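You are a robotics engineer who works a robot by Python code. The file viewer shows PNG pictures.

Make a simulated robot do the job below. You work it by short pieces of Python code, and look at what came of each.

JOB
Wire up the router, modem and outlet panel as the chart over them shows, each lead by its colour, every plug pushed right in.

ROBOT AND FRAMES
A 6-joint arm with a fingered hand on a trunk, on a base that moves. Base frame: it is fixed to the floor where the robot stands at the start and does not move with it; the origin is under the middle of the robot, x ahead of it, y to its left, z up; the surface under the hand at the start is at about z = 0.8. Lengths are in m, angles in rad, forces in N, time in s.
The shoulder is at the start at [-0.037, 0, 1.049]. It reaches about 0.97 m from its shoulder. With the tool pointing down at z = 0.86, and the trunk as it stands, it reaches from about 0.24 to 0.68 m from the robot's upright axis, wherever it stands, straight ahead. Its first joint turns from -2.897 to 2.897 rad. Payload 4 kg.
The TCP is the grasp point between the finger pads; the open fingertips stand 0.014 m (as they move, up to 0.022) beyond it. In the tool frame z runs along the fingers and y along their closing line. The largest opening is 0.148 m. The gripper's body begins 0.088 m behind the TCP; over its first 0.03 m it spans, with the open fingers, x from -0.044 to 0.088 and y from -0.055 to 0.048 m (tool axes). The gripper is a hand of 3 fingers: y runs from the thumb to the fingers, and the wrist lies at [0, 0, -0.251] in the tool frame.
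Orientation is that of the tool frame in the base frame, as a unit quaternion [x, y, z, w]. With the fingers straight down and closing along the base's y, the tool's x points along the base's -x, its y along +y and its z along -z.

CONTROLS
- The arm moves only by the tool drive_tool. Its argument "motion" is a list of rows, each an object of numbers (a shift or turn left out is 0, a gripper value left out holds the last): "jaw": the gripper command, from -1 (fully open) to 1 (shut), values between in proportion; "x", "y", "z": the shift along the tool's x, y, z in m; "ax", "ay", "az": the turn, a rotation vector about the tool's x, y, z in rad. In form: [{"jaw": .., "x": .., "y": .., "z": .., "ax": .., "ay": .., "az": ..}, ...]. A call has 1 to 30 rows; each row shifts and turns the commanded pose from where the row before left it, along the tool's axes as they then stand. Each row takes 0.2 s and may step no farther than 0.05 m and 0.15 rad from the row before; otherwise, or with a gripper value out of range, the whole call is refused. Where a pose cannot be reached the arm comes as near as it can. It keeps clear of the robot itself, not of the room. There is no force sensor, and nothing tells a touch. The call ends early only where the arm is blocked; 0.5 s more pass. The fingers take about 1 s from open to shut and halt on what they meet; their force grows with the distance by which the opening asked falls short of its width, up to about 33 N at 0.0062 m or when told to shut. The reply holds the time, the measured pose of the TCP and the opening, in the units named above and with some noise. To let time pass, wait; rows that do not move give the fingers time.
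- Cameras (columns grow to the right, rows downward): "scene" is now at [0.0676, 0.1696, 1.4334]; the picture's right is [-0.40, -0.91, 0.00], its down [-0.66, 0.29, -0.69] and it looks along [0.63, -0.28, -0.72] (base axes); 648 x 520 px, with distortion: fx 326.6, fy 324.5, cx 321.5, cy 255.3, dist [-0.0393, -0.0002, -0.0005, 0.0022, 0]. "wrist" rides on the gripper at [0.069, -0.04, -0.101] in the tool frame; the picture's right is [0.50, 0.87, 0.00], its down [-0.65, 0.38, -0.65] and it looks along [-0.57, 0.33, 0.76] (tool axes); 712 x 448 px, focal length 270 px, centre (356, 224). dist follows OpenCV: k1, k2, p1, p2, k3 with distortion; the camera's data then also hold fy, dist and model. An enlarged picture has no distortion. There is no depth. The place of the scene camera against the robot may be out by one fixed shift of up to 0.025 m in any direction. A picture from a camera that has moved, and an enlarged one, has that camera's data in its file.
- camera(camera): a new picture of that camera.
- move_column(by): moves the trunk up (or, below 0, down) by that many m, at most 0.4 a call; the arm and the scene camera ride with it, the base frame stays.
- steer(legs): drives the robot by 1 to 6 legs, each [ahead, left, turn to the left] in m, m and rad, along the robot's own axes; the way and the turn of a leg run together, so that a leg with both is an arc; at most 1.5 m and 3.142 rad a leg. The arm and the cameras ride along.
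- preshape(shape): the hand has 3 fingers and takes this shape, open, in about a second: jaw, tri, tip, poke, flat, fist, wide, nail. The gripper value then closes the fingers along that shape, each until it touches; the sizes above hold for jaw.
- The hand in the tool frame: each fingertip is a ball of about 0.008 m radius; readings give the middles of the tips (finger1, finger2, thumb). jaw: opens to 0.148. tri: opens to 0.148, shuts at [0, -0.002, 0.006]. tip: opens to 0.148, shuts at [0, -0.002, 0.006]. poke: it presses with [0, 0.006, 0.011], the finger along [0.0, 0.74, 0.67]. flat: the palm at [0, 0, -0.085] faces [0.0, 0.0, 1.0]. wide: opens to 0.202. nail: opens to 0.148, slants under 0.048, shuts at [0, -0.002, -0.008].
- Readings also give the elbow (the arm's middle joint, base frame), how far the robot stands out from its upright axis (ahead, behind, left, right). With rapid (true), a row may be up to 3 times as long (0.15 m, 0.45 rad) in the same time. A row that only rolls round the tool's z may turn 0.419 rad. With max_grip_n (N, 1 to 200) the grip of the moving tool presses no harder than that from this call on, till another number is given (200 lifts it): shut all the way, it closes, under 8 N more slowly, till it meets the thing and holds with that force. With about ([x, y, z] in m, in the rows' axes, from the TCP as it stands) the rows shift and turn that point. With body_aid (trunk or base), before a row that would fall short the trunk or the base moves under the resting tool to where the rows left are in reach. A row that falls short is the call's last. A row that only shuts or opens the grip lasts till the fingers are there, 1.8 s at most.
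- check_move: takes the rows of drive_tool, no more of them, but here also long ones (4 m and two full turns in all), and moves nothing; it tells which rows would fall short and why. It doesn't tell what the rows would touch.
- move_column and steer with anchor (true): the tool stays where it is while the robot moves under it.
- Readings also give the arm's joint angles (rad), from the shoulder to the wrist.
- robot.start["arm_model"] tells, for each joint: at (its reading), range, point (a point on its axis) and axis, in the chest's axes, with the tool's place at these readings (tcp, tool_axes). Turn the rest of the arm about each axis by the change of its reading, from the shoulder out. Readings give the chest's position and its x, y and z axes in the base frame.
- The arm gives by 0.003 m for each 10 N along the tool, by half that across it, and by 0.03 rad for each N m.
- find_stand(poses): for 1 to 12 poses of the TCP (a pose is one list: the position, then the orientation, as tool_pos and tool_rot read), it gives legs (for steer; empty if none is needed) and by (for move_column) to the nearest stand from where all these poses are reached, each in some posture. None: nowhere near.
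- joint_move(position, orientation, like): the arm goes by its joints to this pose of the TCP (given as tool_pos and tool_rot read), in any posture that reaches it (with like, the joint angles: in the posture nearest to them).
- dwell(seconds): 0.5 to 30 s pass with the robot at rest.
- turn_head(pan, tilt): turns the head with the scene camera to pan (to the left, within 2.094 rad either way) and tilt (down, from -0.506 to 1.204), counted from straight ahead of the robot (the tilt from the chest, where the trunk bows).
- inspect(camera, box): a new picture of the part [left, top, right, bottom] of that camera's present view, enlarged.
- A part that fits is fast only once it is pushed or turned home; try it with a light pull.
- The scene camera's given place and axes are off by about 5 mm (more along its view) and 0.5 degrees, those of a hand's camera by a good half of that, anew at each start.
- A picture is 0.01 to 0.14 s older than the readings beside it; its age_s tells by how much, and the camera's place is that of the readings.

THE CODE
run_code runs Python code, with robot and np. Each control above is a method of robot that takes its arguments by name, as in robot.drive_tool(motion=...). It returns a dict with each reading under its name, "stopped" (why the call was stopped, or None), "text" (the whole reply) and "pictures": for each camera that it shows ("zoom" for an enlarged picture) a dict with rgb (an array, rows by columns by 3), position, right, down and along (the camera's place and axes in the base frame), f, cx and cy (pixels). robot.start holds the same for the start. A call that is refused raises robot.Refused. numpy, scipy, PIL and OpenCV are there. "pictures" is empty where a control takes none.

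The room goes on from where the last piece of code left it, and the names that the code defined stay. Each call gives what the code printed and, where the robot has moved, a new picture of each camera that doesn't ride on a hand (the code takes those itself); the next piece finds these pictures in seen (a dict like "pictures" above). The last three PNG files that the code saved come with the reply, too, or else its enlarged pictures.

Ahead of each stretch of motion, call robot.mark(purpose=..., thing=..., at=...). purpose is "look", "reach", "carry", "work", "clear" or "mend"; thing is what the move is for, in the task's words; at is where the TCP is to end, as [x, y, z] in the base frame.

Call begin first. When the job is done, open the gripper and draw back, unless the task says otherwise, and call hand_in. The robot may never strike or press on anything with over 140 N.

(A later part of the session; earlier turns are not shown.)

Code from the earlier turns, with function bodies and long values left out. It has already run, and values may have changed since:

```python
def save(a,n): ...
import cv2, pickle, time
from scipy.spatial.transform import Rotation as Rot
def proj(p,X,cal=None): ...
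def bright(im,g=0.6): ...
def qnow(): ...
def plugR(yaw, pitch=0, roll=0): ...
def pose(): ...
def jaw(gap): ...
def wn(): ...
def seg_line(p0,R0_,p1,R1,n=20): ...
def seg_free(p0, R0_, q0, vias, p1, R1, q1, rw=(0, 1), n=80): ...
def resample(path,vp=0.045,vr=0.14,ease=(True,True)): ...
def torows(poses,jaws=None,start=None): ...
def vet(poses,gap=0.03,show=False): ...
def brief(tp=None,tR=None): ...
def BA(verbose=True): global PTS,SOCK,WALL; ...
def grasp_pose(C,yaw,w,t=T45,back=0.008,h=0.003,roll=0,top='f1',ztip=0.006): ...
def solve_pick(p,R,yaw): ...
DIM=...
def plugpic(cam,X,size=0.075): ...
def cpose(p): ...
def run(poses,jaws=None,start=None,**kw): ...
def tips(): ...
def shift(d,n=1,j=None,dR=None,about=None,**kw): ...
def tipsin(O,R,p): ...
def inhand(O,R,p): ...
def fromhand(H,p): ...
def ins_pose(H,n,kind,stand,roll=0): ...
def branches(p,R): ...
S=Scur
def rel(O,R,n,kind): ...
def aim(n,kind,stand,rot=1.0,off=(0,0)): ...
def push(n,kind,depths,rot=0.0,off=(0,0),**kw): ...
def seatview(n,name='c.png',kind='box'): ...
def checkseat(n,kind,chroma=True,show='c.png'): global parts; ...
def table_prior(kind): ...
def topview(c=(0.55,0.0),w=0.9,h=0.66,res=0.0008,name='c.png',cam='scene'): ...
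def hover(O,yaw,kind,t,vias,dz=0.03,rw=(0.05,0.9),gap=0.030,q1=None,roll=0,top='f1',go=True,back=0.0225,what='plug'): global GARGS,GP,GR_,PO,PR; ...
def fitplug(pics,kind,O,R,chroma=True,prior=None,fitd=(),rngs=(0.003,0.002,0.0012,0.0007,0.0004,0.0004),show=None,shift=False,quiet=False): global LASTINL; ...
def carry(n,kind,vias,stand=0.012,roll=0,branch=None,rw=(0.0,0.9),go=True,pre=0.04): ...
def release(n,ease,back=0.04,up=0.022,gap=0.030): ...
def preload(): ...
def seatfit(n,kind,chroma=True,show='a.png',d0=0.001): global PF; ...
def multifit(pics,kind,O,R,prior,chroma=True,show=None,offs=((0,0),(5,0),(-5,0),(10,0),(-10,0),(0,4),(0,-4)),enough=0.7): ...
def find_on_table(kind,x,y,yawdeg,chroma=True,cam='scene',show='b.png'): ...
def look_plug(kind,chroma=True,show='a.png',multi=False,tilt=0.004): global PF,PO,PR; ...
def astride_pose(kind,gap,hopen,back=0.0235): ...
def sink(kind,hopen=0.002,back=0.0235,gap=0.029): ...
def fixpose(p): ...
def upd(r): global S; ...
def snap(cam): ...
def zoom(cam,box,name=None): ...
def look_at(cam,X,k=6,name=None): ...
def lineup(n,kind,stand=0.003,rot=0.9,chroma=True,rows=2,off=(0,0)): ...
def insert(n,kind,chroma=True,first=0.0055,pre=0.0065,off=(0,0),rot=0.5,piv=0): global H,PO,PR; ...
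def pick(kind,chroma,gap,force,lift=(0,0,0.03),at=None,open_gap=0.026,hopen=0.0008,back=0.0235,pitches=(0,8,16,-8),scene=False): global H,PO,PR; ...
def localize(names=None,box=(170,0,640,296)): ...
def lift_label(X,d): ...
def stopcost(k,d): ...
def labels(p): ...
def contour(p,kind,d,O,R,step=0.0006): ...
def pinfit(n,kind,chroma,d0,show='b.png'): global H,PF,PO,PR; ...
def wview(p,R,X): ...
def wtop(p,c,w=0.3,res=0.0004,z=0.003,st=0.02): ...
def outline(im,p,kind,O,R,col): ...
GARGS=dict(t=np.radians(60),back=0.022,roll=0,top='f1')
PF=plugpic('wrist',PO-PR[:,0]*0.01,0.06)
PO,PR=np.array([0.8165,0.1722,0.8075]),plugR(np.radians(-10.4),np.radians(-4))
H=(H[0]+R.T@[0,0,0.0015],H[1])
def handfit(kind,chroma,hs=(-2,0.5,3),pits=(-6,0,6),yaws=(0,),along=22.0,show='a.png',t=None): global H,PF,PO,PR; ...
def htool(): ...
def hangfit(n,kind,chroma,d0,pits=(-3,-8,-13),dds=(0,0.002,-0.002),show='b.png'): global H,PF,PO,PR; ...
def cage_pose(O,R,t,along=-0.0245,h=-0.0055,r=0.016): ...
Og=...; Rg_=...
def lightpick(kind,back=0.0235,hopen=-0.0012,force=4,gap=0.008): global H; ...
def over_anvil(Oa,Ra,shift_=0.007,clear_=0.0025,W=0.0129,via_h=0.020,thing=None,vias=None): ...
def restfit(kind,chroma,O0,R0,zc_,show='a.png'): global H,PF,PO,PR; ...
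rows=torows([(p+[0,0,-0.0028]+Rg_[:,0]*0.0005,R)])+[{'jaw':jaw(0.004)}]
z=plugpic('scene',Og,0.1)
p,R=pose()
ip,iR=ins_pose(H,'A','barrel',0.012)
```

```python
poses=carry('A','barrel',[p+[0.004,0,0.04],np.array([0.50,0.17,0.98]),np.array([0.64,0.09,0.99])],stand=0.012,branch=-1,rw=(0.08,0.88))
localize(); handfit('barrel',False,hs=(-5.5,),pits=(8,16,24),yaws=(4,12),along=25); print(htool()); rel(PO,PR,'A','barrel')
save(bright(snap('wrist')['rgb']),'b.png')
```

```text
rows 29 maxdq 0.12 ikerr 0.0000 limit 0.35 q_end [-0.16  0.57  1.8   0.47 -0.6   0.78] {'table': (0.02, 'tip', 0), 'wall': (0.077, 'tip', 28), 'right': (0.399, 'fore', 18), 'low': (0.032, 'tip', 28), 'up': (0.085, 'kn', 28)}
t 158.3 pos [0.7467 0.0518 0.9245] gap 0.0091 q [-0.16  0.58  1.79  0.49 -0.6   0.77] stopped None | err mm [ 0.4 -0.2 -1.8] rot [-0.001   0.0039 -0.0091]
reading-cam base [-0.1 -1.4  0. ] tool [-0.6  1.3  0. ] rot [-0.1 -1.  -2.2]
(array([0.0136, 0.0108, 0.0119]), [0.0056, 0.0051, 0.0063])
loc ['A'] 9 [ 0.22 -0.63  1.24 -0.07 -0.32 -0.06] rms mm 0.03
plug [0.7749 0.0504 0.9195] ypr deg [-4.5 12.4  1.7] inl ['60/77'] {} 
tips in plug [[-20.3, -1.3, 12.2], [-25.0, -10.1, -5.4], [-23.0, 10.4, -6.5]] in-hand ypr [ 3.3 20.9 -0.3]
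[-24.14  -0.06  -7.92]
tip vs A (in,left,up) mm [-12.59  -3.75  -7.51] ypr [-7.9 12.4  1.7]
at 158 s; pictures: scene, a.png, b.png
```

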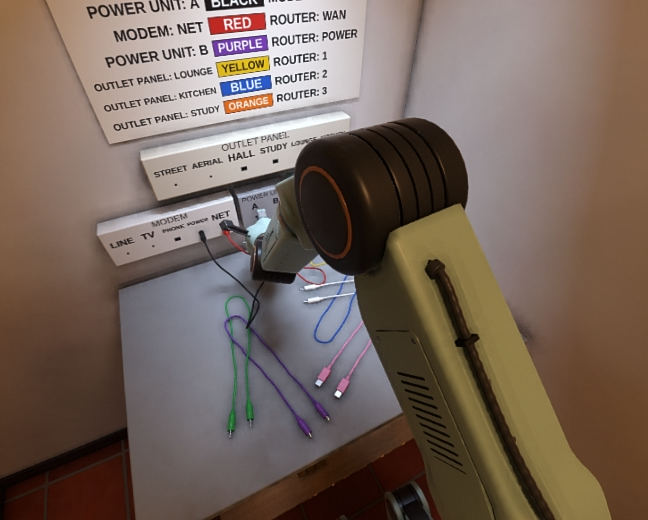

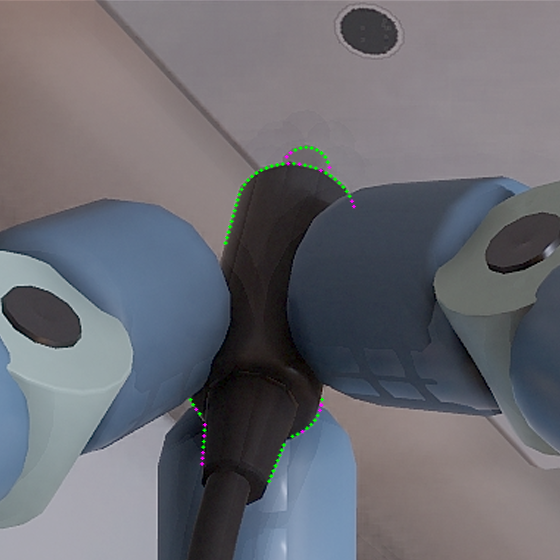

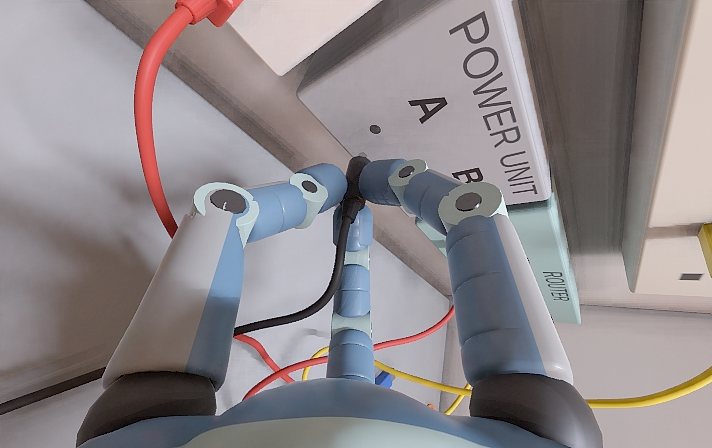

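```python
st,tg=aim('A','barrel',0.002,1.05); vet(seg_line(*st,*tg,4)[1:],0.012)
e=lineup('A','barrel',stand=0.002,rot=1.05,chroma=False,rows=2); print(htool())
```

```text
rows 4 maxdq 0.13 ikerr 0.0000 limit 0.74 q_end [-0.09  0.67  1.83  0.08 -0.9   1.06] {'table': (0.099, 'palm', 3), 'wall': (0.069, 'tip', 3), 'right': (0.388, 'fore', 3), 'low': (0.024, 'tip', 3), 'up': (0.087, 'kn', 0)}
t 159.5 pos [0.7562 0.0509 0.9241] gap 0.0091 q [-0.09  0.68  1.83  0.07 -0.92  1.07] stopped None | err mm [-0.3 -0.6 -0.5] rot [-0.0013 -0.0076  0.0075]
(array([0.0142, 0.0105, 0.0114]), [0.0058, 0.0066, 0.0051])
loc [] 7 [ 0.21 -1.32  1.56 -0.04 -0.17 -0.12] rms mm 0.02
plug [0.7854 0.0531 0.9247] ypr deg [3.6 0.4 2.4] inl ['48/72'] {} 
tip vs A (in,left,up) mm [-1.6  -0.23 -0.26] ypr [0.3 0.4 2.4]
[[-20.2, -0.2, 12.7], [-23.3, -9.8, -5.8], [-24.1, 10.0, -5.9]]
[-23.96  -0.09  -8.05]
at 159 s; pictures: scene, a.png, c.png
```

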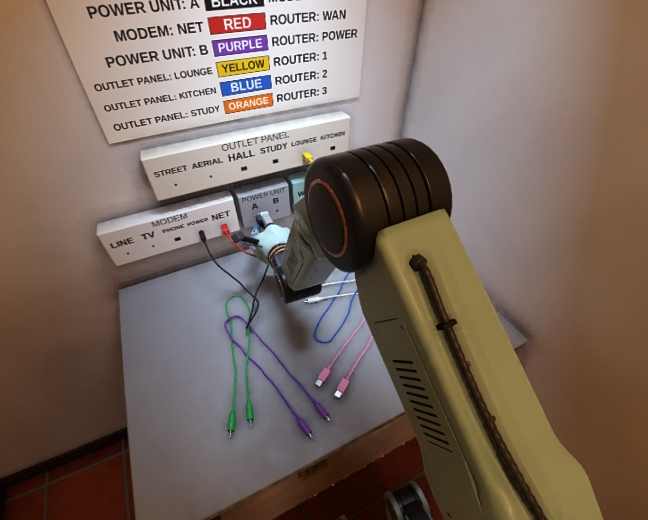

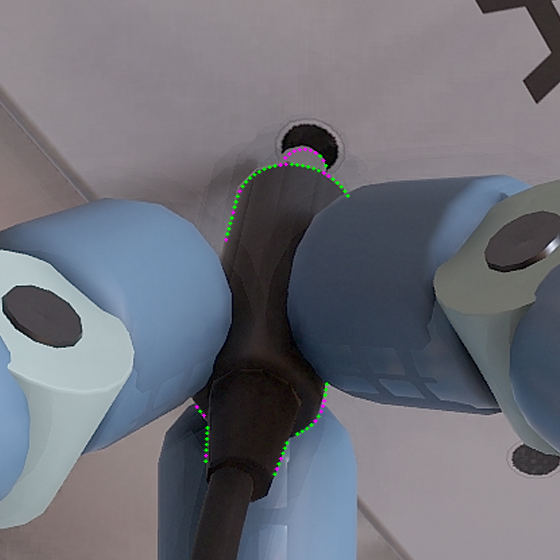

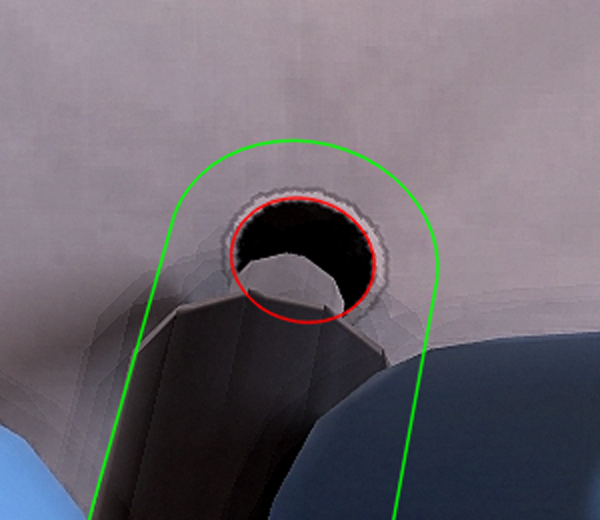

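```python
push('A','barrel',[0.0015,0.006,0.012,0.0178],rot=0.0); print(tips(),preload()); localize(); hangfit('A','barrel',False,0.001,pits=(0,3,-3)); seatview('A',kind='barrel');
```

```text
t 160.7 pos [0.7713 0.0524 0.9237] gap 0.0098 q [-0.09  0.7   1.77  0.07 -0.88  1.07] stopped None | err mm [-5.  -0.2 -1.3] rot [-0.0017  0.0012  0.0027]
(array([0.0124, 0.0106, 0.0114]), [0.005, 0.0051, 0.0051]) [ 0.0049 -0.0006  0.    ]
loc ['B'] 4 [-0.65 -0.12  0.85  0.44 -0.06 -0.07] rms mm 0.04
plug [0.7967 0.0541 0.9248] ypr deg [ 2.7 -0.4 -0. ] inl ['44/60'] {} 
face mm [-0.5   0.03 -0.05]
[[-19.3, -0.9, 11.2], [-23.1, -9.0, -6.8], [-22.5, 10.2, -5.3]]
tip vs A (in,left,up) mm [ 9.7  -0.08  0.01] ypr [-0.6 -0.4 -0. ]
at 161 s; pictures: scene, b.png, c.png
```

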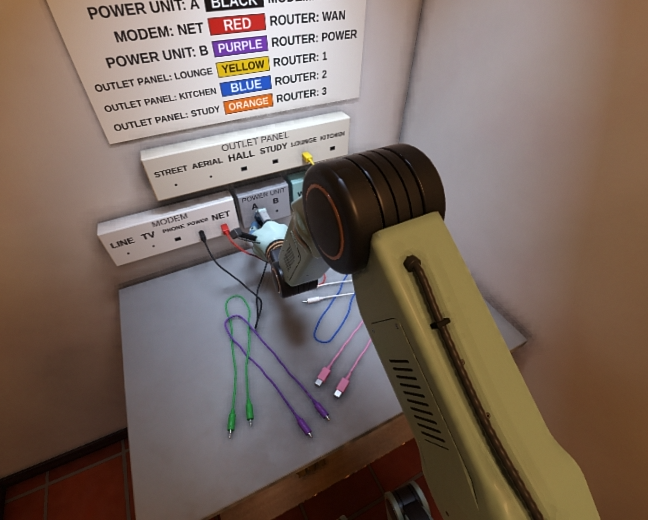

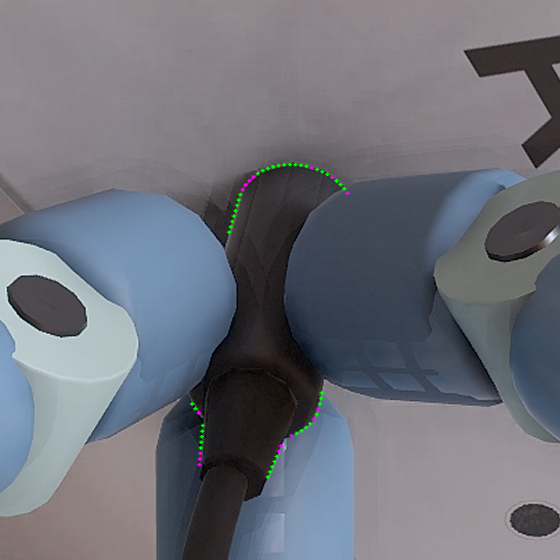

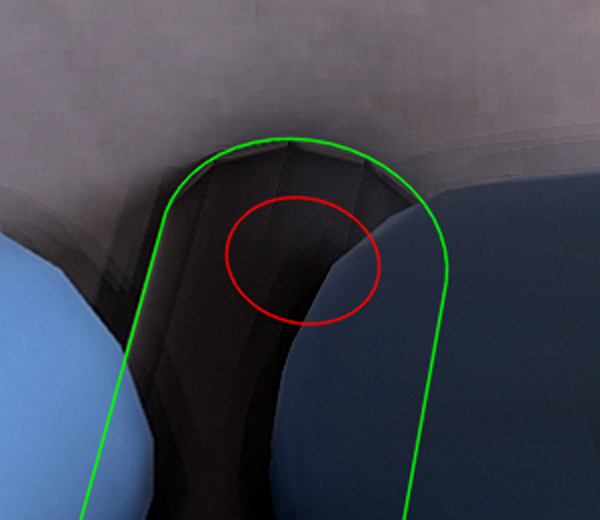

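```python
upd(robot.drive_tool(motion=shift(wn()*0.0025,1))); print(tips(),preload()); localize(); hangfit('A','barrel',False,0.0005,pits=(0,),dds=(0,0.001))
release('A',0.0075,gap=0.026); checkseat('A','barrel',False); save(bright(look_at('wrist',SOCK['A']-wn()*0.012,6)['rgb']),'a.png')
```

```text
(array([0.0124, 0.0106, 0.0114]), [0.005, 0.0051, 0.0051]) [ 0.0063 -0.0012 -0.0015]
loc ['B'] 4 [-0.51  0.26  0.63  0.74 -0.05  0.02] rms mm 0.05
plug [0.7979 0.0541 0.9248] ypr deg [ 4.  -1.5 -0. ] inl ['33/39'] {} 
face mm [ 0.73  0.03 -0.04]
[[-19.5, -0.3, 12.1], [-23.9, -8.4, -5.8], [-22.8, 10.8, -4.4]]
tip vs A (in,left,up) mm [10.92  0.15  0.23] ypr [ 0.7 -1.5 -0. ]
t 163.3 pos [0.7309 0.048  0.9468] gap 0.0279 q [-0.09  0.58  1.93  0.07 -0.93  1.07] stopped None
(array([0.0214, 0.0205, 0.0213]), [0.0049, 0.0051, 0.0058])
loc ['B', 'STUDY'] 8 [ 1.13 -0.06  2.47  0.48  0.53 -0.27] rms mm 0.14
plug [0.7976 0.0541 0.9249] ypr deg [ 3.4 -0.3 -0. ] inl ['60/65'] {} 
SEAT A front face (in,left,up) mm [ 0.41  0.04 -0.01]
at 163 s; pictures: scene, b.png, c.png, a.png
```

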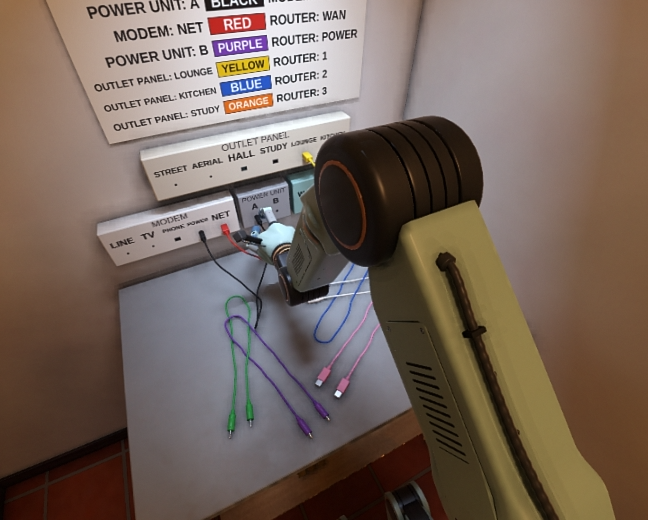

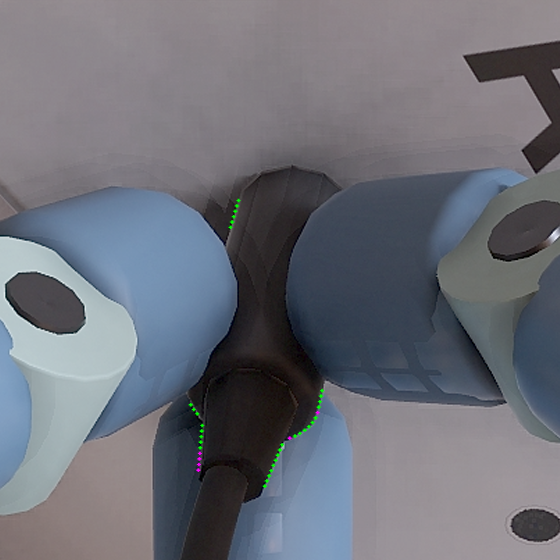

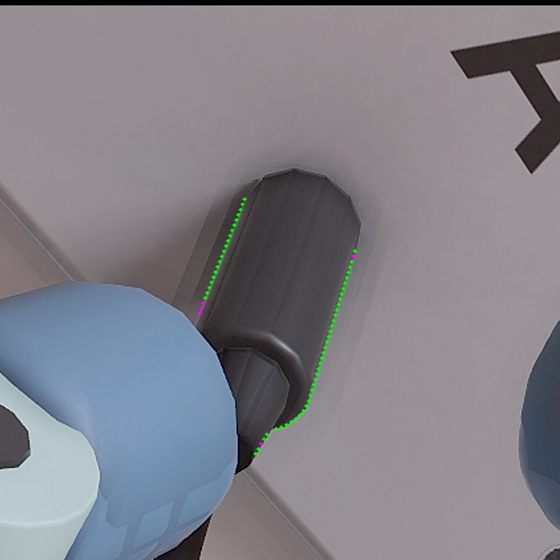

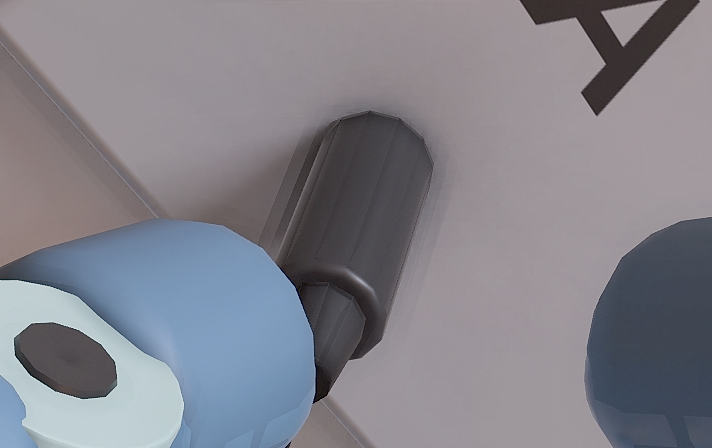

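```python
topview((0.50,0.16),0.40,0.50,0.0005,'c.png')
z=look_at('scene',np.array([0.6,0.16,0.81]),5); save(bright(z['rgb']),'a.png')
OG1,yG1=find_on_table('jack',0.360,0.233,165,True,show=None)
OG2,yG2=find_on_table('jack',0.366,0.198,171,True,show=None)
OP1,yP1=find_on_table('barrel',0.306,0.108,198,True,show=None)
OP2,yP2=find_on_table('barrel',0.319,0.067,197,True,show=None)
```

```text
plug [0.3601 0.2351 0.8054] ypr deg [162.  -0.  -0.] inl ['64/186'] {} 
plug [0.3658 0.1982 0.8054] ypr deg [171.4   0.    0. ] inl ['80/178'] {} 
plug [0.3042 0.1075 0.8054] ypr deg [-163.8   -0.     0. ] inl ['81/174'] {} 
plug [0.3171 0.0669 0.8054] ypr deg [-163.1    0.     0. ] inl ['74/168'] {}
at 163 s; pictures: c.png, a.png
```

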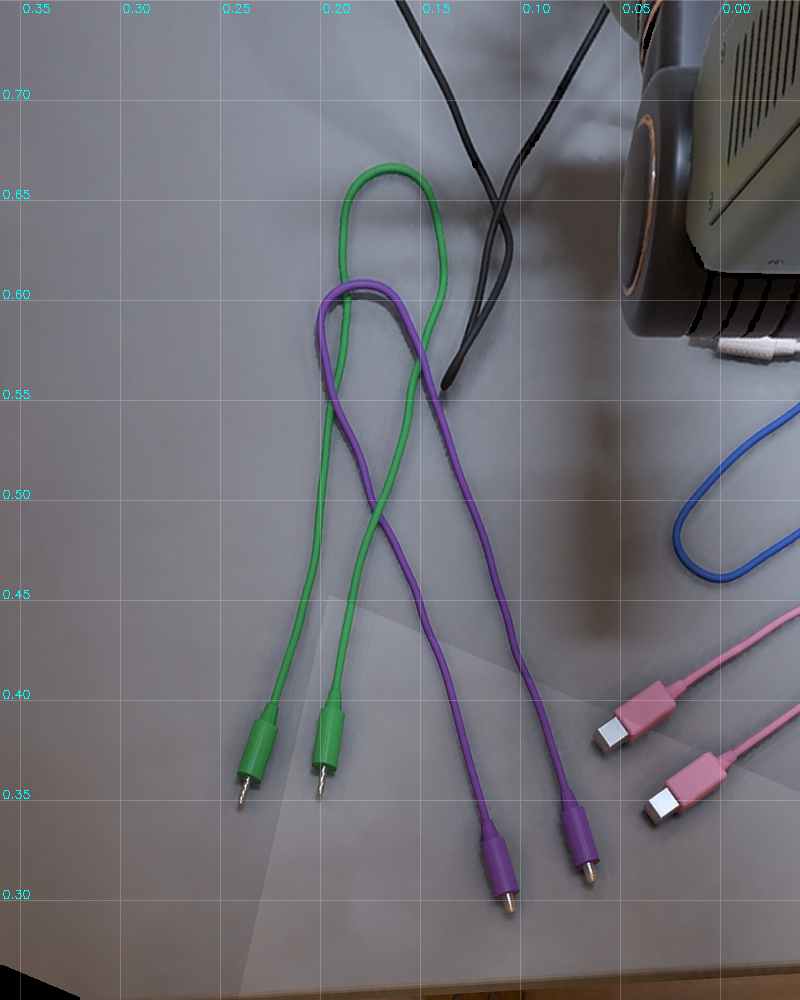

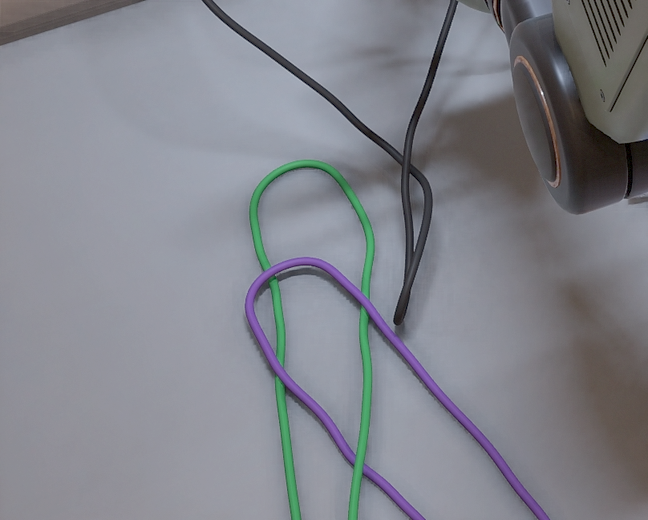

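```python
THING='green lead'
yG1%=2*np.pi; yG2%=2*np.pi; yP1%=2*np.pi; yP2%=2*np.pi
DS=np.array([-0.0026,0.0005,0])   # scene-to-wrist offset seen here
poses=hover(OG2+DS,yG2,'jack',55,[np.array([0.64,0.07,1.01]),np.array([0.48,0.15,0.95])],dz=0.011,gap=0.026,back=0.021,what='unhook from the purple lead')
look_plug('jack',True,multi=False)
save(bright(snap('wrist')['rgb']),'b.png')
```

```text
rows 29 maxdq 0.20 ikerr 0.0000 limit 0.40 q_end [-0.28  0.85  1.41  0.31  1.61 -1.79] {'table': (0.01, 'tip', 28), 'wall': (0.103, 'tip', 0), 'right': (0.385, 'fore', 0), 'low': (0.058, 'tip', 0), 'up': (0.079, 'tip', 0)}
t 169.6 pos [0.3841 0.1986 0.8284] gap 0.0279 q [-0.28  0.86  1.4   0.32  1.61 -1.78] stopped None | err mm [ 0.   3.1 -1.3] rot [-0.0014  0.0076 -0.0025]
reading-cam base [-0.4  1.1 -0.9] tool [-0.9  0.7  0.9] rot [ 1.5  0.7 -1.4]
plug [0.3636 0.1983 0.8055] ypr deg [171.4  -0.   -0. ] inl ['115/133'] {} 
[[-4.6, -2.3, 38.6], [-22.3, -20.1, 12.5], [-22.0, 16.3, 11.9]]
at 170 s; pictures: scene, a.png, b.png
```

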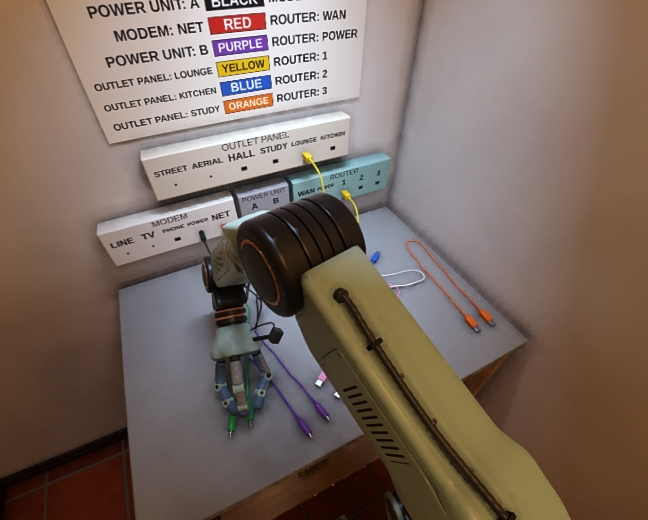

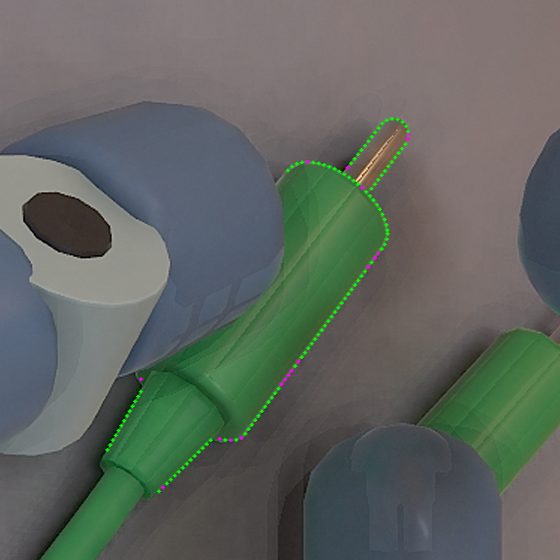

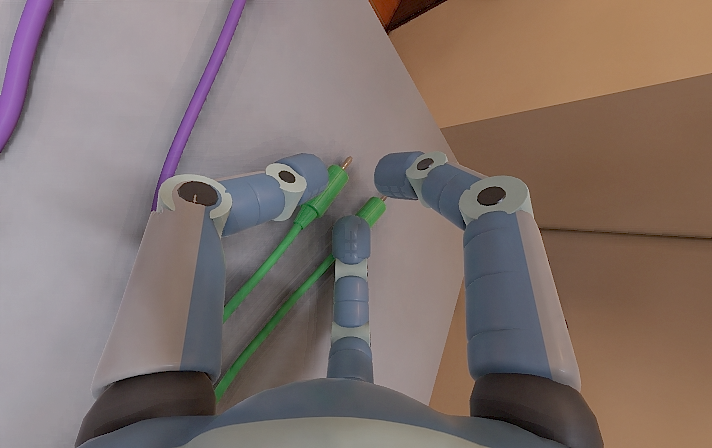

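```python
GARGS['t']=np.radians(47)
def lightpick(kind,back=0.0235,hopen=-0.0012,force=4,gap=0.008):
    global H
    p1,R1=astride_pose(kind,0.026,hopen,back); st=cpose(PF); pl=plugR(WALL[4])@preload()
    Rm=st[1]@Rot.from_rotvec(Rot.from_matrix(st[1].T@R1).as_rotvec()*0.7).as_matrix()
    rows=torows([(p1+[0,0,0.006],Rm),(p1,R1)],start=(st[0]+pl*0.7,st[1]))+[{},{'jaw':jaw(gap)},{}]
    upd(robot.drive_tool(motion=rows,max_grip_n=force)); brief(p1,R1); print(tips())
lightpick('jack',back=0.021,force=3.5,gap=0.0085); handfit('jack',True,hs=(3,),pits=(0,-3),along=21); print(htool())
```

```text
t 171.2 pos [0.3834 0.1938 0.8162] gap 0.0151 q [-0.3   0.78  1.52  0.28  1.43 -1.78] stopped None | err mm [ 0.5 -1.6  0.5] rot [ 0.0022 -0.0026 -0.0027]
(array([0.0096, 0.0137, 0.0125]), [0.0038, 0.0047, 0.0036])
plug [0.3641 0.1997 0.8064] ypr deg [172.3   0.5  -0.1] inl ['64/93'] {} 
tips in plug [[-10.0, 0.1, 15.2], [-19.4, -11.8, 4.0], [-20.7, 12.0, 3.6]] in-hand ypr [1.1 0.3 0. ]
[-19.57   1.22   1.54]
at 171 s; pictures: scene, a.png
```

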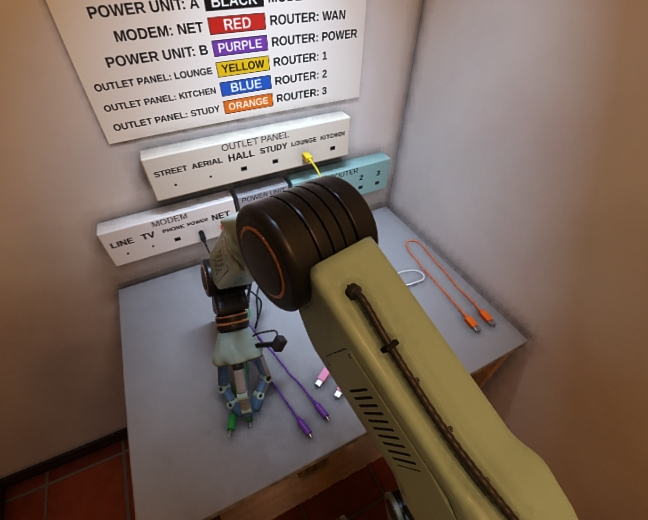

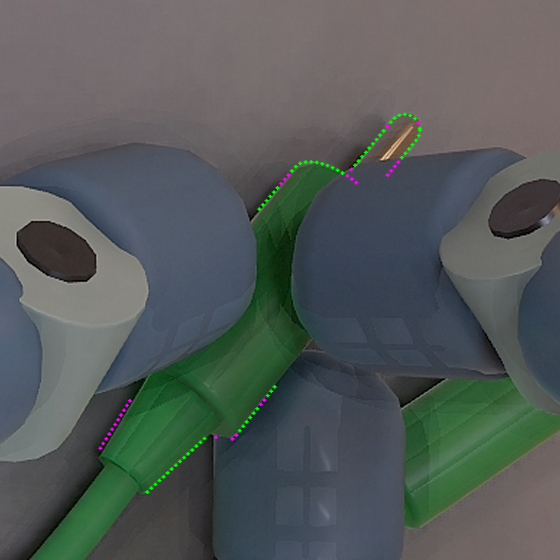

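```python
def setdown(Ot,yaw,via_h=0.028,clear_=0.0012,vias=None,what='set down'):
    Rt=plugR(yaw)@H[1].T; pt=np.array(Ot)+[0,0,clear_]-Rt@H[0]; cp,cR=cpose(PF); pl=plugR(WALL[4])@preload(); d=pt-cp
    if vias is None: vias=[cp+d*[0.1,0.1,0]+[0,0,via_h*0.7],cp+d*[0.5,0.5,0]+[0,0,via_h],cp+d*[0.92,0.92,0]+[0,0,via_h*0.6]]
    q1,e=solve_pick(pt,Rt,yaw); poses=resample(seg_free(cp,cR,qnow(),vias,pt,Rt,q1,rw=(0.1,0.9)),vp=0.035); vet(poses,0.014)
    robot.mark(purpose='carry',thing=THING+', '+what,at=pt.tolist()); run(poses,start=(cp+pl,cR)); print(tips())
setdown([0.379,0.1078,0.8055],np.radians(199),what='lay the plug between the purple strands')
w=snap('wrist'); save(bright(w['rgb']),'a.png'); z=plugpic('scene',np.array([0.38,0.11,0.805]),0.16); save(bright(z['rgb']),'c.png')
```

```text
rows 7 maxdq 0.08 ikerr 0.0000 limit 0.49 q_end [-0.3   0.8   1.48 -0.05  1.52 -2.07] {'table': (0.001, 'tip', 6), 'wall': (0.197, 'wrist', 6), 'right': (0.439, 'cam', 6), 'low': (0.152, 'wrist', 6), 'up': (0.158, 'wrist', 6)}
t 173.0 pos [0.3978 0.1098 0.8192] gap 0.0117 q [-0.29  0.79  1.48 -0.05  1.52 -2.08] stopped None | err mm [ 0.2 -3.1  1.8] rot [-0.0006  0.0006  0.001 ]
(array([0.0089, 0.0138, 0.0135]), [0.0038, 0.0065, 0.0046])
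at 173 s; pictures: scene, a.png, c.png
```

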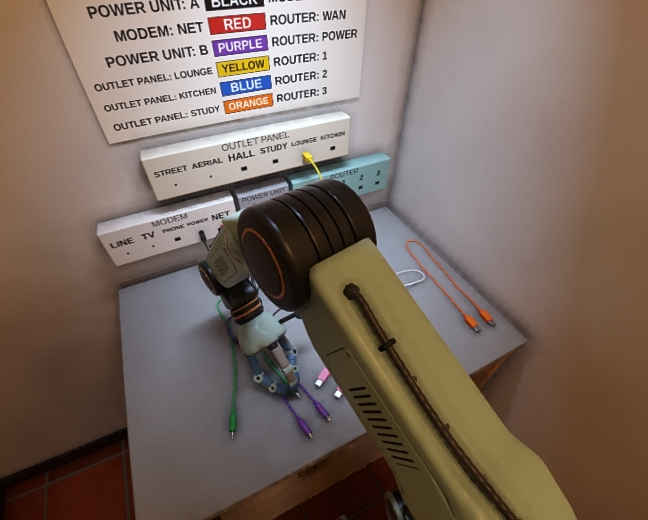

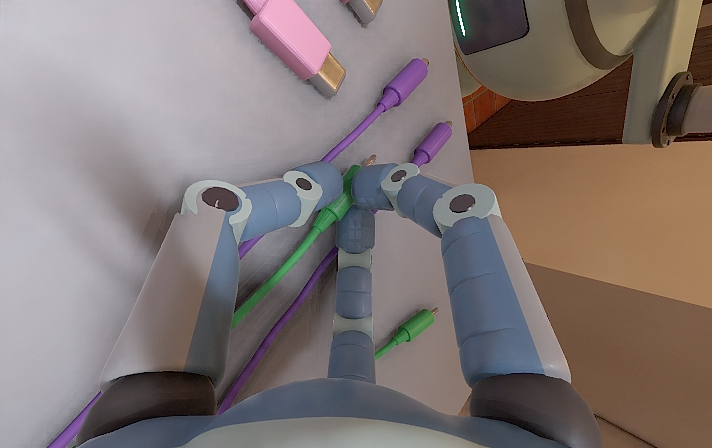

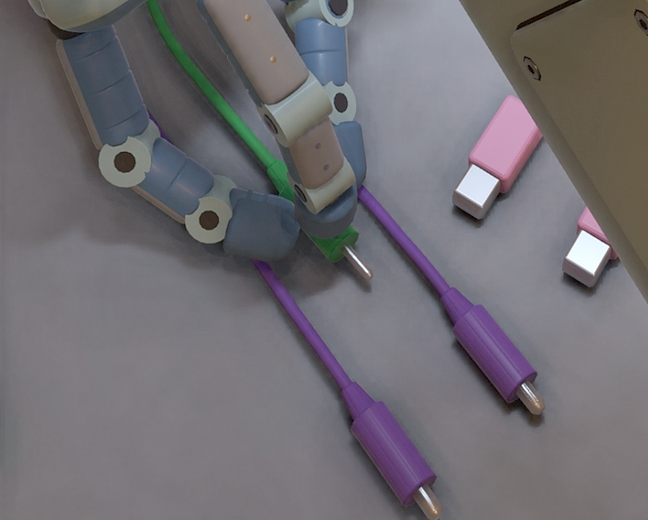

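```python
p,R=pose(); robot.mark(purpose='clear',thing='green lead',at=(p+[0,0,0.02]).tolist())
upd(robot.drive_tool(motion=torows([(p+[0,0,-0.0012],R)],[jaw(0.026)]))); 
THING='purple lead'
O,yaw=OP2+DS,yP2; GARGS=dict(t=np.radians(55),back=0.024,roll=0,top='f1'); GP,GR_=grasp_pose(O,yaw,0.0128,h=0.003,**GARGS); hp=GP+[0,0,0.011]
q1,e=solve_pick(hp,GR_,yaw); p,R=pose()
poses=resample(seg_free(p,R,qnow(),[p+[-0.002,-0.001,0.018],(p+hp)/2+[0,0,0.02]],hp,GR_,q1,rw=(0.2,0.9)),vp=0.035); vet(poses)
robot.mark(purpose='reach',thing='purple lead, first plug',at=GP.tolist()); run(poses); PO,PR=O.copy(),plugR(yaw)
look_plug('barrel',True)
pg=plugpic('wrist',OP1+DS-plugR(yP1)[:,0]*0.01,0.07); Og,Rg_=multifit([pg],'barrel',OP1+DS,plugR(yP1),table_prior('barrel'),True,'c.png',offs=((0,0),(3,0),(-3,0)))
save(bright(snap('wrist')['rgb']),'b.png')
```

```text
rows 5 maxdq 0.08 ikerr 0.0000 limit 0.49 q_end [-0.25  0.74  1.67 -0.06  1.52 -2.08] {'table': (0.008, 'tip', 0), 'wall': (0.2, 'wrist', 0), 'right': (0.406, 'cam', 4), 'low': (0.155, 'wrist', 0), 'up': (0.158, 'wrist', 0)}
t 175.3 pos [0.3394 0.0744 0.8277] gap 0.026 q [-0.25  0.74  1.67 -0.07  1.52 -2.08] stopped None | err mm [ 1.8 -0.1 -2. ] rot [-0.0026  0.0015  0.003 ]
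plug [0.3189 0.0683 0.8053] ypr deg [-171.1    0.    -0. ] inl ['91/129'] {} 
[[-5.0, 0.1, 35.5], [-19.3, -20.4, 10.2], [-25.6, 16.1, 10.4]]
plug [0.3049 0.1061 0.8054] ypr deg [-159.2    0.     0. ] inl ['67/87'] {}
at 175 s; pictures: scene, a.png, c.png, b.png
```

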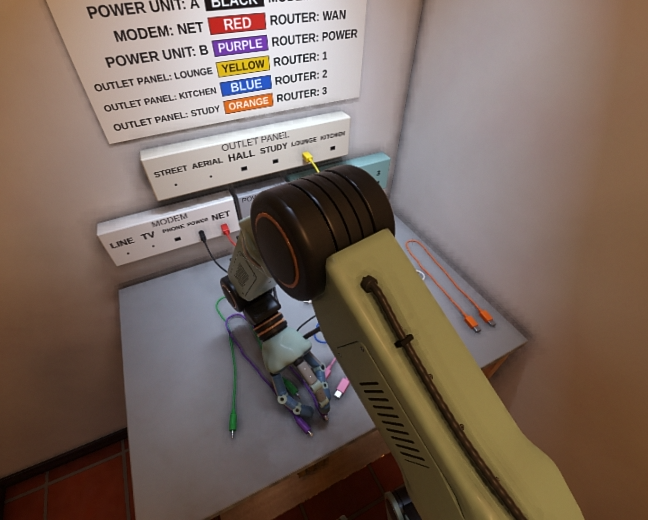

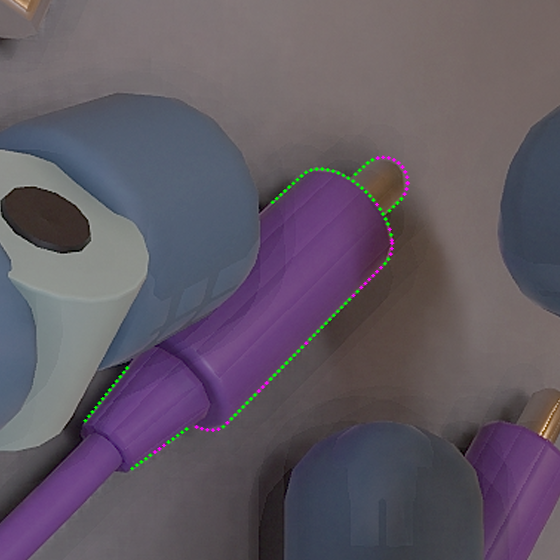

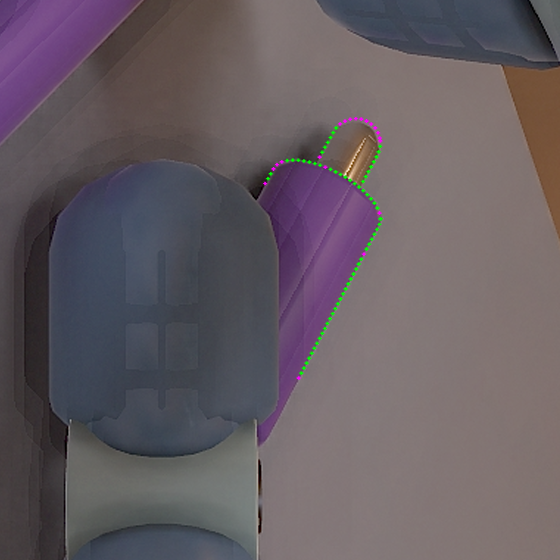

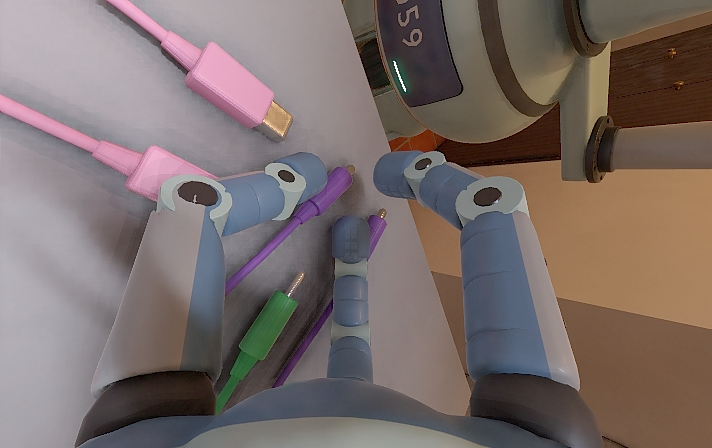

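```python
DIM['barrel']['l']=0.0098
GARGS['t']=np.radians(51)
lightpick('barrel',back=0.0238,force=3.5,gap=0.0085); handfit('barrel',True,hs=(3,),pits=(0,-3),along=23.5); print(htool())
pg=plugpic('wrist',Og-Rg_[:,0]*0.01,0.07); O_,R_,_=fitplug([pg],'barrel',Og,Rg_,prior=table_prior('barrel'),show='c.png')
z=plugpic('scene',np.array([0.33,0.09,0.805]),0.14); save(bright(z['rgb']),'b.png')
```

```text
t 177.0 pos [0.3417 0.0717 0.8174] gap 0.0116 q [-0.2   0.72  1.71  0.    1.42 -2.03] stopped None | err mm [ 0.1 -0.1  1.8] rot [-0.008  -0.0097 -0.0045]
(array([0.0085, 0.0159, 0.0112]), [0.0045, 0.0052, 0.0058])
plug [0.3167 0.071  0.8033] ypr deg [-169.3    0.7    0.5] inl ['67/75'] {} 
tips in plug [[-16.8, 2.6, 16.9], [-26.1, -11.9, 4.8], [-24.5, 12.2, 4.7]] in-hand ypr [2.3 0.4 0. ]
[-25.28   2.75   3.85]
plug [0.3059 0.1065 0.8054] ypr deg [-159.   -0.    0.] inl ['42/64'] {}
at 177 s; pictures: scene, a.png, c.png, b.png
```

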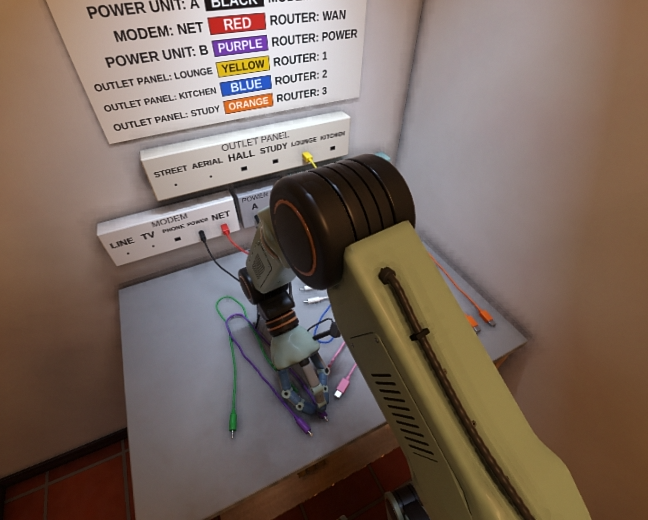

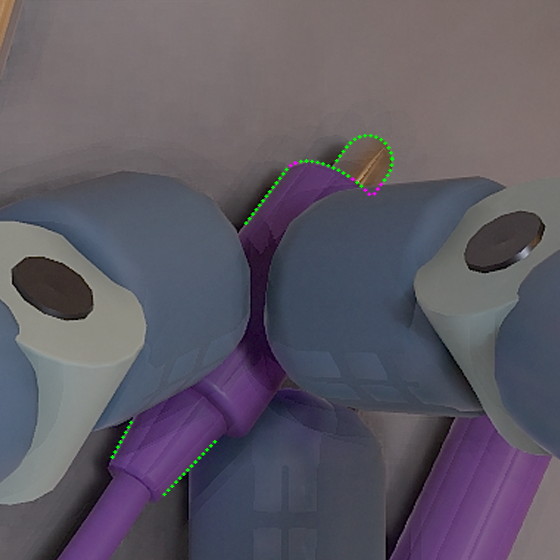

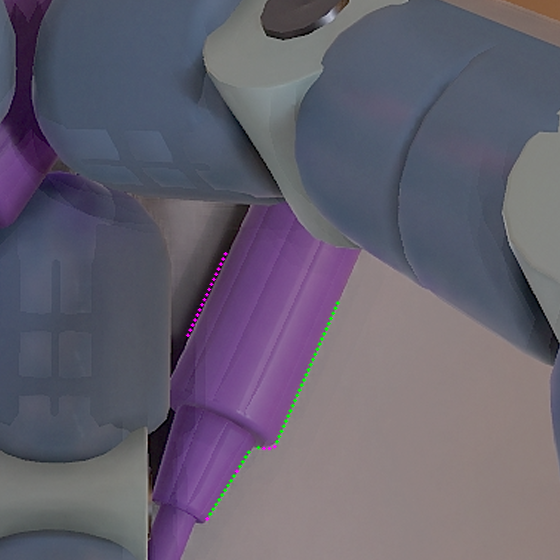

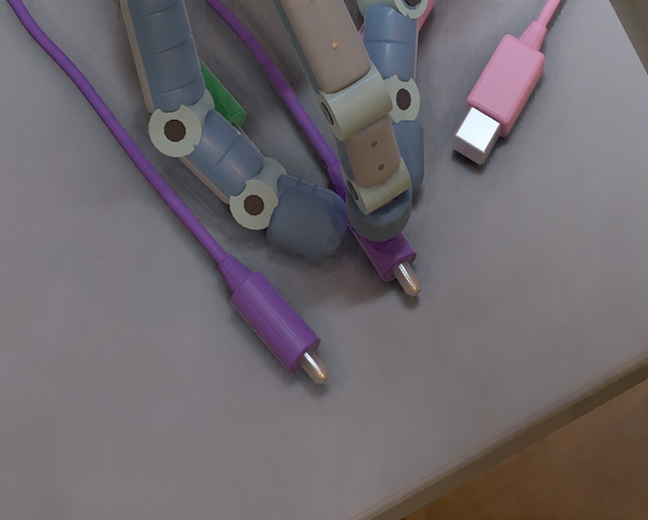

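```python
PO,PR=np.array([0.3185,0.0688,0.8054]),plugR(np.radians(190)); look_plug('barrel',True,tilt=0.02); H=inhand(PO,PR,PF); print(htool())
over_anvil(Og,Rg_,shift_=0.0065,clear_=0.0018,via_h=0.019)
def heldfit(kind,chroma,show='a.png',sig=0.0006):
    """refit with the earlier in-hand lateral place as prior"""
    global PO,PR,PF,H
    O0,R0=fromhand(H,snap('wrist')); PF=plugpic('wrist',O0-R0[:,0]*0.012,0.066); P0=O0-R0[:,0]*0.022; best=None
    pr=lambda O,R:[(O-R[:,0]*0.022-P0)@R0[:,1]/sig]
    for pit in (0,-4,4):
        Rg=R0@plugR(0,np.radians(pit)); O,R,d=fitplug([PF],kind,P0+Rg[:,0]*0.022,Rg,prior=pr,chroma=chroma,quiet=True,rngs=(0.002,0.0012,0.0007,0.0004))
        if best is None or LASTINL>best[0]: best=(LASTINL,O,R)
    PO,PR,d=fitplug([PF],kind,best[1],best[2],prior=pr,chroma=chroma,show=show,rngs=(0.0007,0.0005,0.0004)); H=inhand(PO,PR,PF); print(tipsin(PO,PR,PF).tolist(),htool())
heldfit('barrel',True); print('vs anvil',np.round((PO-Og)@Rg_*1000,1),np.round((PO-PR[:,0]*0.024-Og)@Rg_*1000,1))
z=plugpic('scene',Og,0.08); im=bright(z['rgb']).copy(); save(im,'c.png')
```

```text
plug [0.3186 0.07   0.8054] ypr deg [-169.5    0.6    0. ] inl ['54/87'] {} 
[[-15.1, 1.1, 14.9], [-24.4, -13.4, 2.8], [-22.9, 10.8, 2.9]]
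[-23.65   1.28   1.94]
rows 2 maxdq 0.09 ikerr 0.0000 limit 0.54 q_end [-0.34  0.71  1.69 -0.03  1.47 -2.03] {'table': (0.015, 'tip', 1), 'wall': (0.246, 'wrist', 0), 'right': (0.415, 'cam', 0), 'low': (0.201, 'wrist', 0), 'up': (0.204, 'wrist', 0)}
t 177.9 pos [0.334  0.1128 0.8334] gap 0.0118 q [-0.34  0.71  1.69 -0.03  1.47 -2.04] stopped None | err mm [ 0.1 -2.9  2.2] rot [0.0079 0.0075 0.002 ]
(array([0.0092, 0.0155, 0.0111]), [0.0041, 0.0064, 0.0042])
plug [0.3095 0.1061 0.82  ] ypr deg [-159.7   -0.3   -0.6] inl ['63/79'] {} 
[[-16.2, 0.8, 17.4], [-24.6, -12.6, 3.5], [-25.3, 10.7, 5.6]] [-24.7    1.39   3.72]
vs anvil [-4.2  1.6 14.6] [-28.2   1.8  14.5]
at 178 s; pictures: scene, a.png, c.png
```

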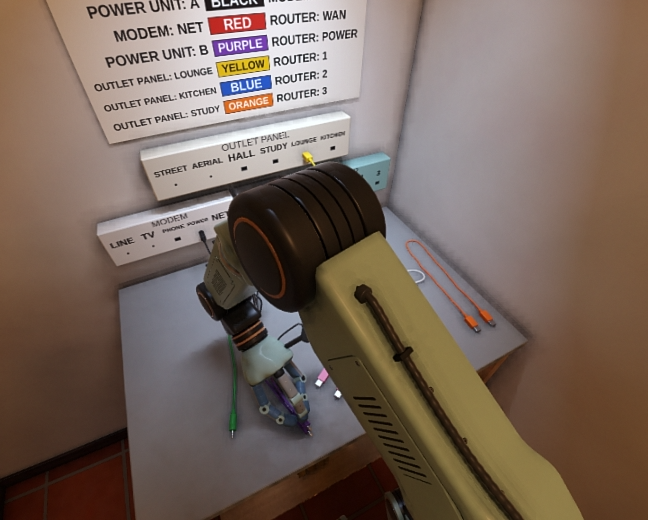

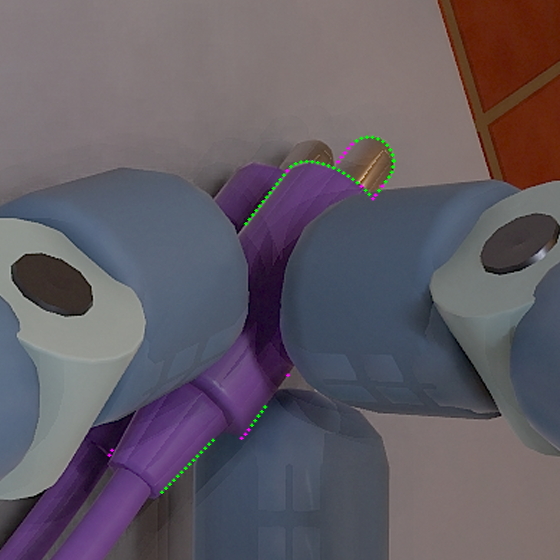

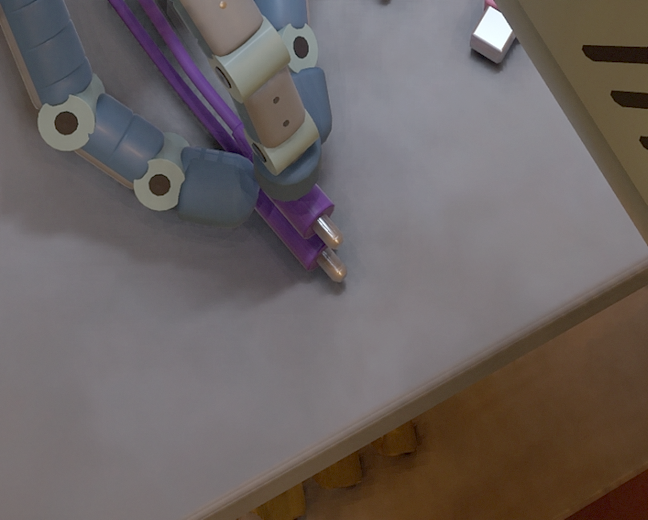

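```python
def relscene(kind,Oa,Ra,akind,show='c.png'):
    z=plugpic('scene',Oa,0.07); im=bright(z['rgb']).copy(); outline(im,z,akind,Oa,Ra,(255,255,0)); outline(im,z,kind,PO,PR,(0,255,0))
    c=proj(z,Oa).astype(int); save(cv2.resize(im[c[1]-130:c[1]+110,c[0]-130:c[0]+110],None,fx=3,fy=3,interpolation=cv2.INTER_CUBIC),show)
    print('px per mm',np.linalg.norm(proj(z,Oa+Ra[:,1]*0.001)-proj(z,Oa))*3)
relscene('barrel',Og,Rg_,'barrel')
```

```text
px per mm 10.307116240793897
at 178 s; pictures: c.png
```

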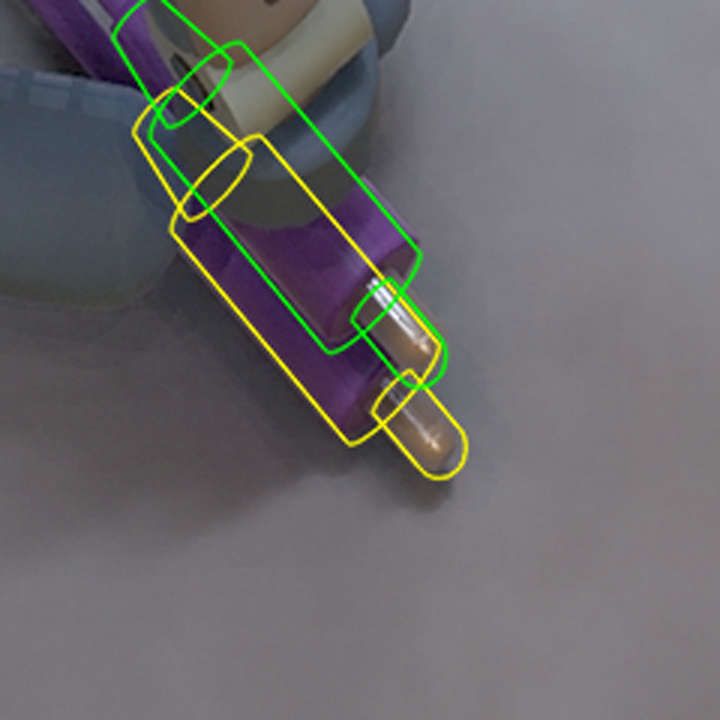

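```python
def slide_down(corr,gapz,depth,dt=5,gap=0.0195):
    p,R=pose(); pl=plugR(WALL[4])@preload(); Pm=p+R@np.mean(S['fingertips'][1:],0); d0=Rg_@[corr[0],corr[1],0]; poses=[]
    for f,dz in ((0,gapz),(0.4,gapz+depth*0.4),(1,gapz+depth)):
        dR=Rot.from_rotvec(-Rg_[:,1]*np.radians(dt)*f).as_matrix(); poses.append((Pm+d0-[0,0,dz]+dR@(p-Pm),dR@R))
    rows=torows(poses,[None,jaw(gap),None],start=(p+pl*0.5,R)); upd(robot.drive_tool(motion=rows)); brief(*poses[-1]); print(tips(),preload()); GARGS['t']+=np.radians(dt); return d0
d0=slide_down((-0.002,-0.0022),0.0025,0.0102)
restfit('barrel',True,PO+d0-[0,0,0.002],PR,Og[2]+0.0127); relscene('barrel',Og,Rg_,'barrel')
```

```text
t 179.1 pos [0.3358 0.1158 0.821 ] gap 0.0193 q [-0.34  0.79  1.61 -0.03  1.56 -2.05] stopped None | err mm [ 0.  -0.   0.3] rot [0.006  0.0023 0.0056]
(array([0.0152, 0.0189, 0.0152]), [0.0036, 0.0058, 0.0041]) [-0.0004  0.0003 -0.0015]
plug [0.3086 0.1078 0.8178] ypr deg [-162.2   -0.2   -0.6] inl ['90/115'] {} 
[[-17.5, 0.9, 14.7], [-28.3, -15.3, -6.2], [-29.9, 15.1, -4.3]]
px per mm 10.30974217883736
at 179 s; pictures: scene, a.png, c.png
```

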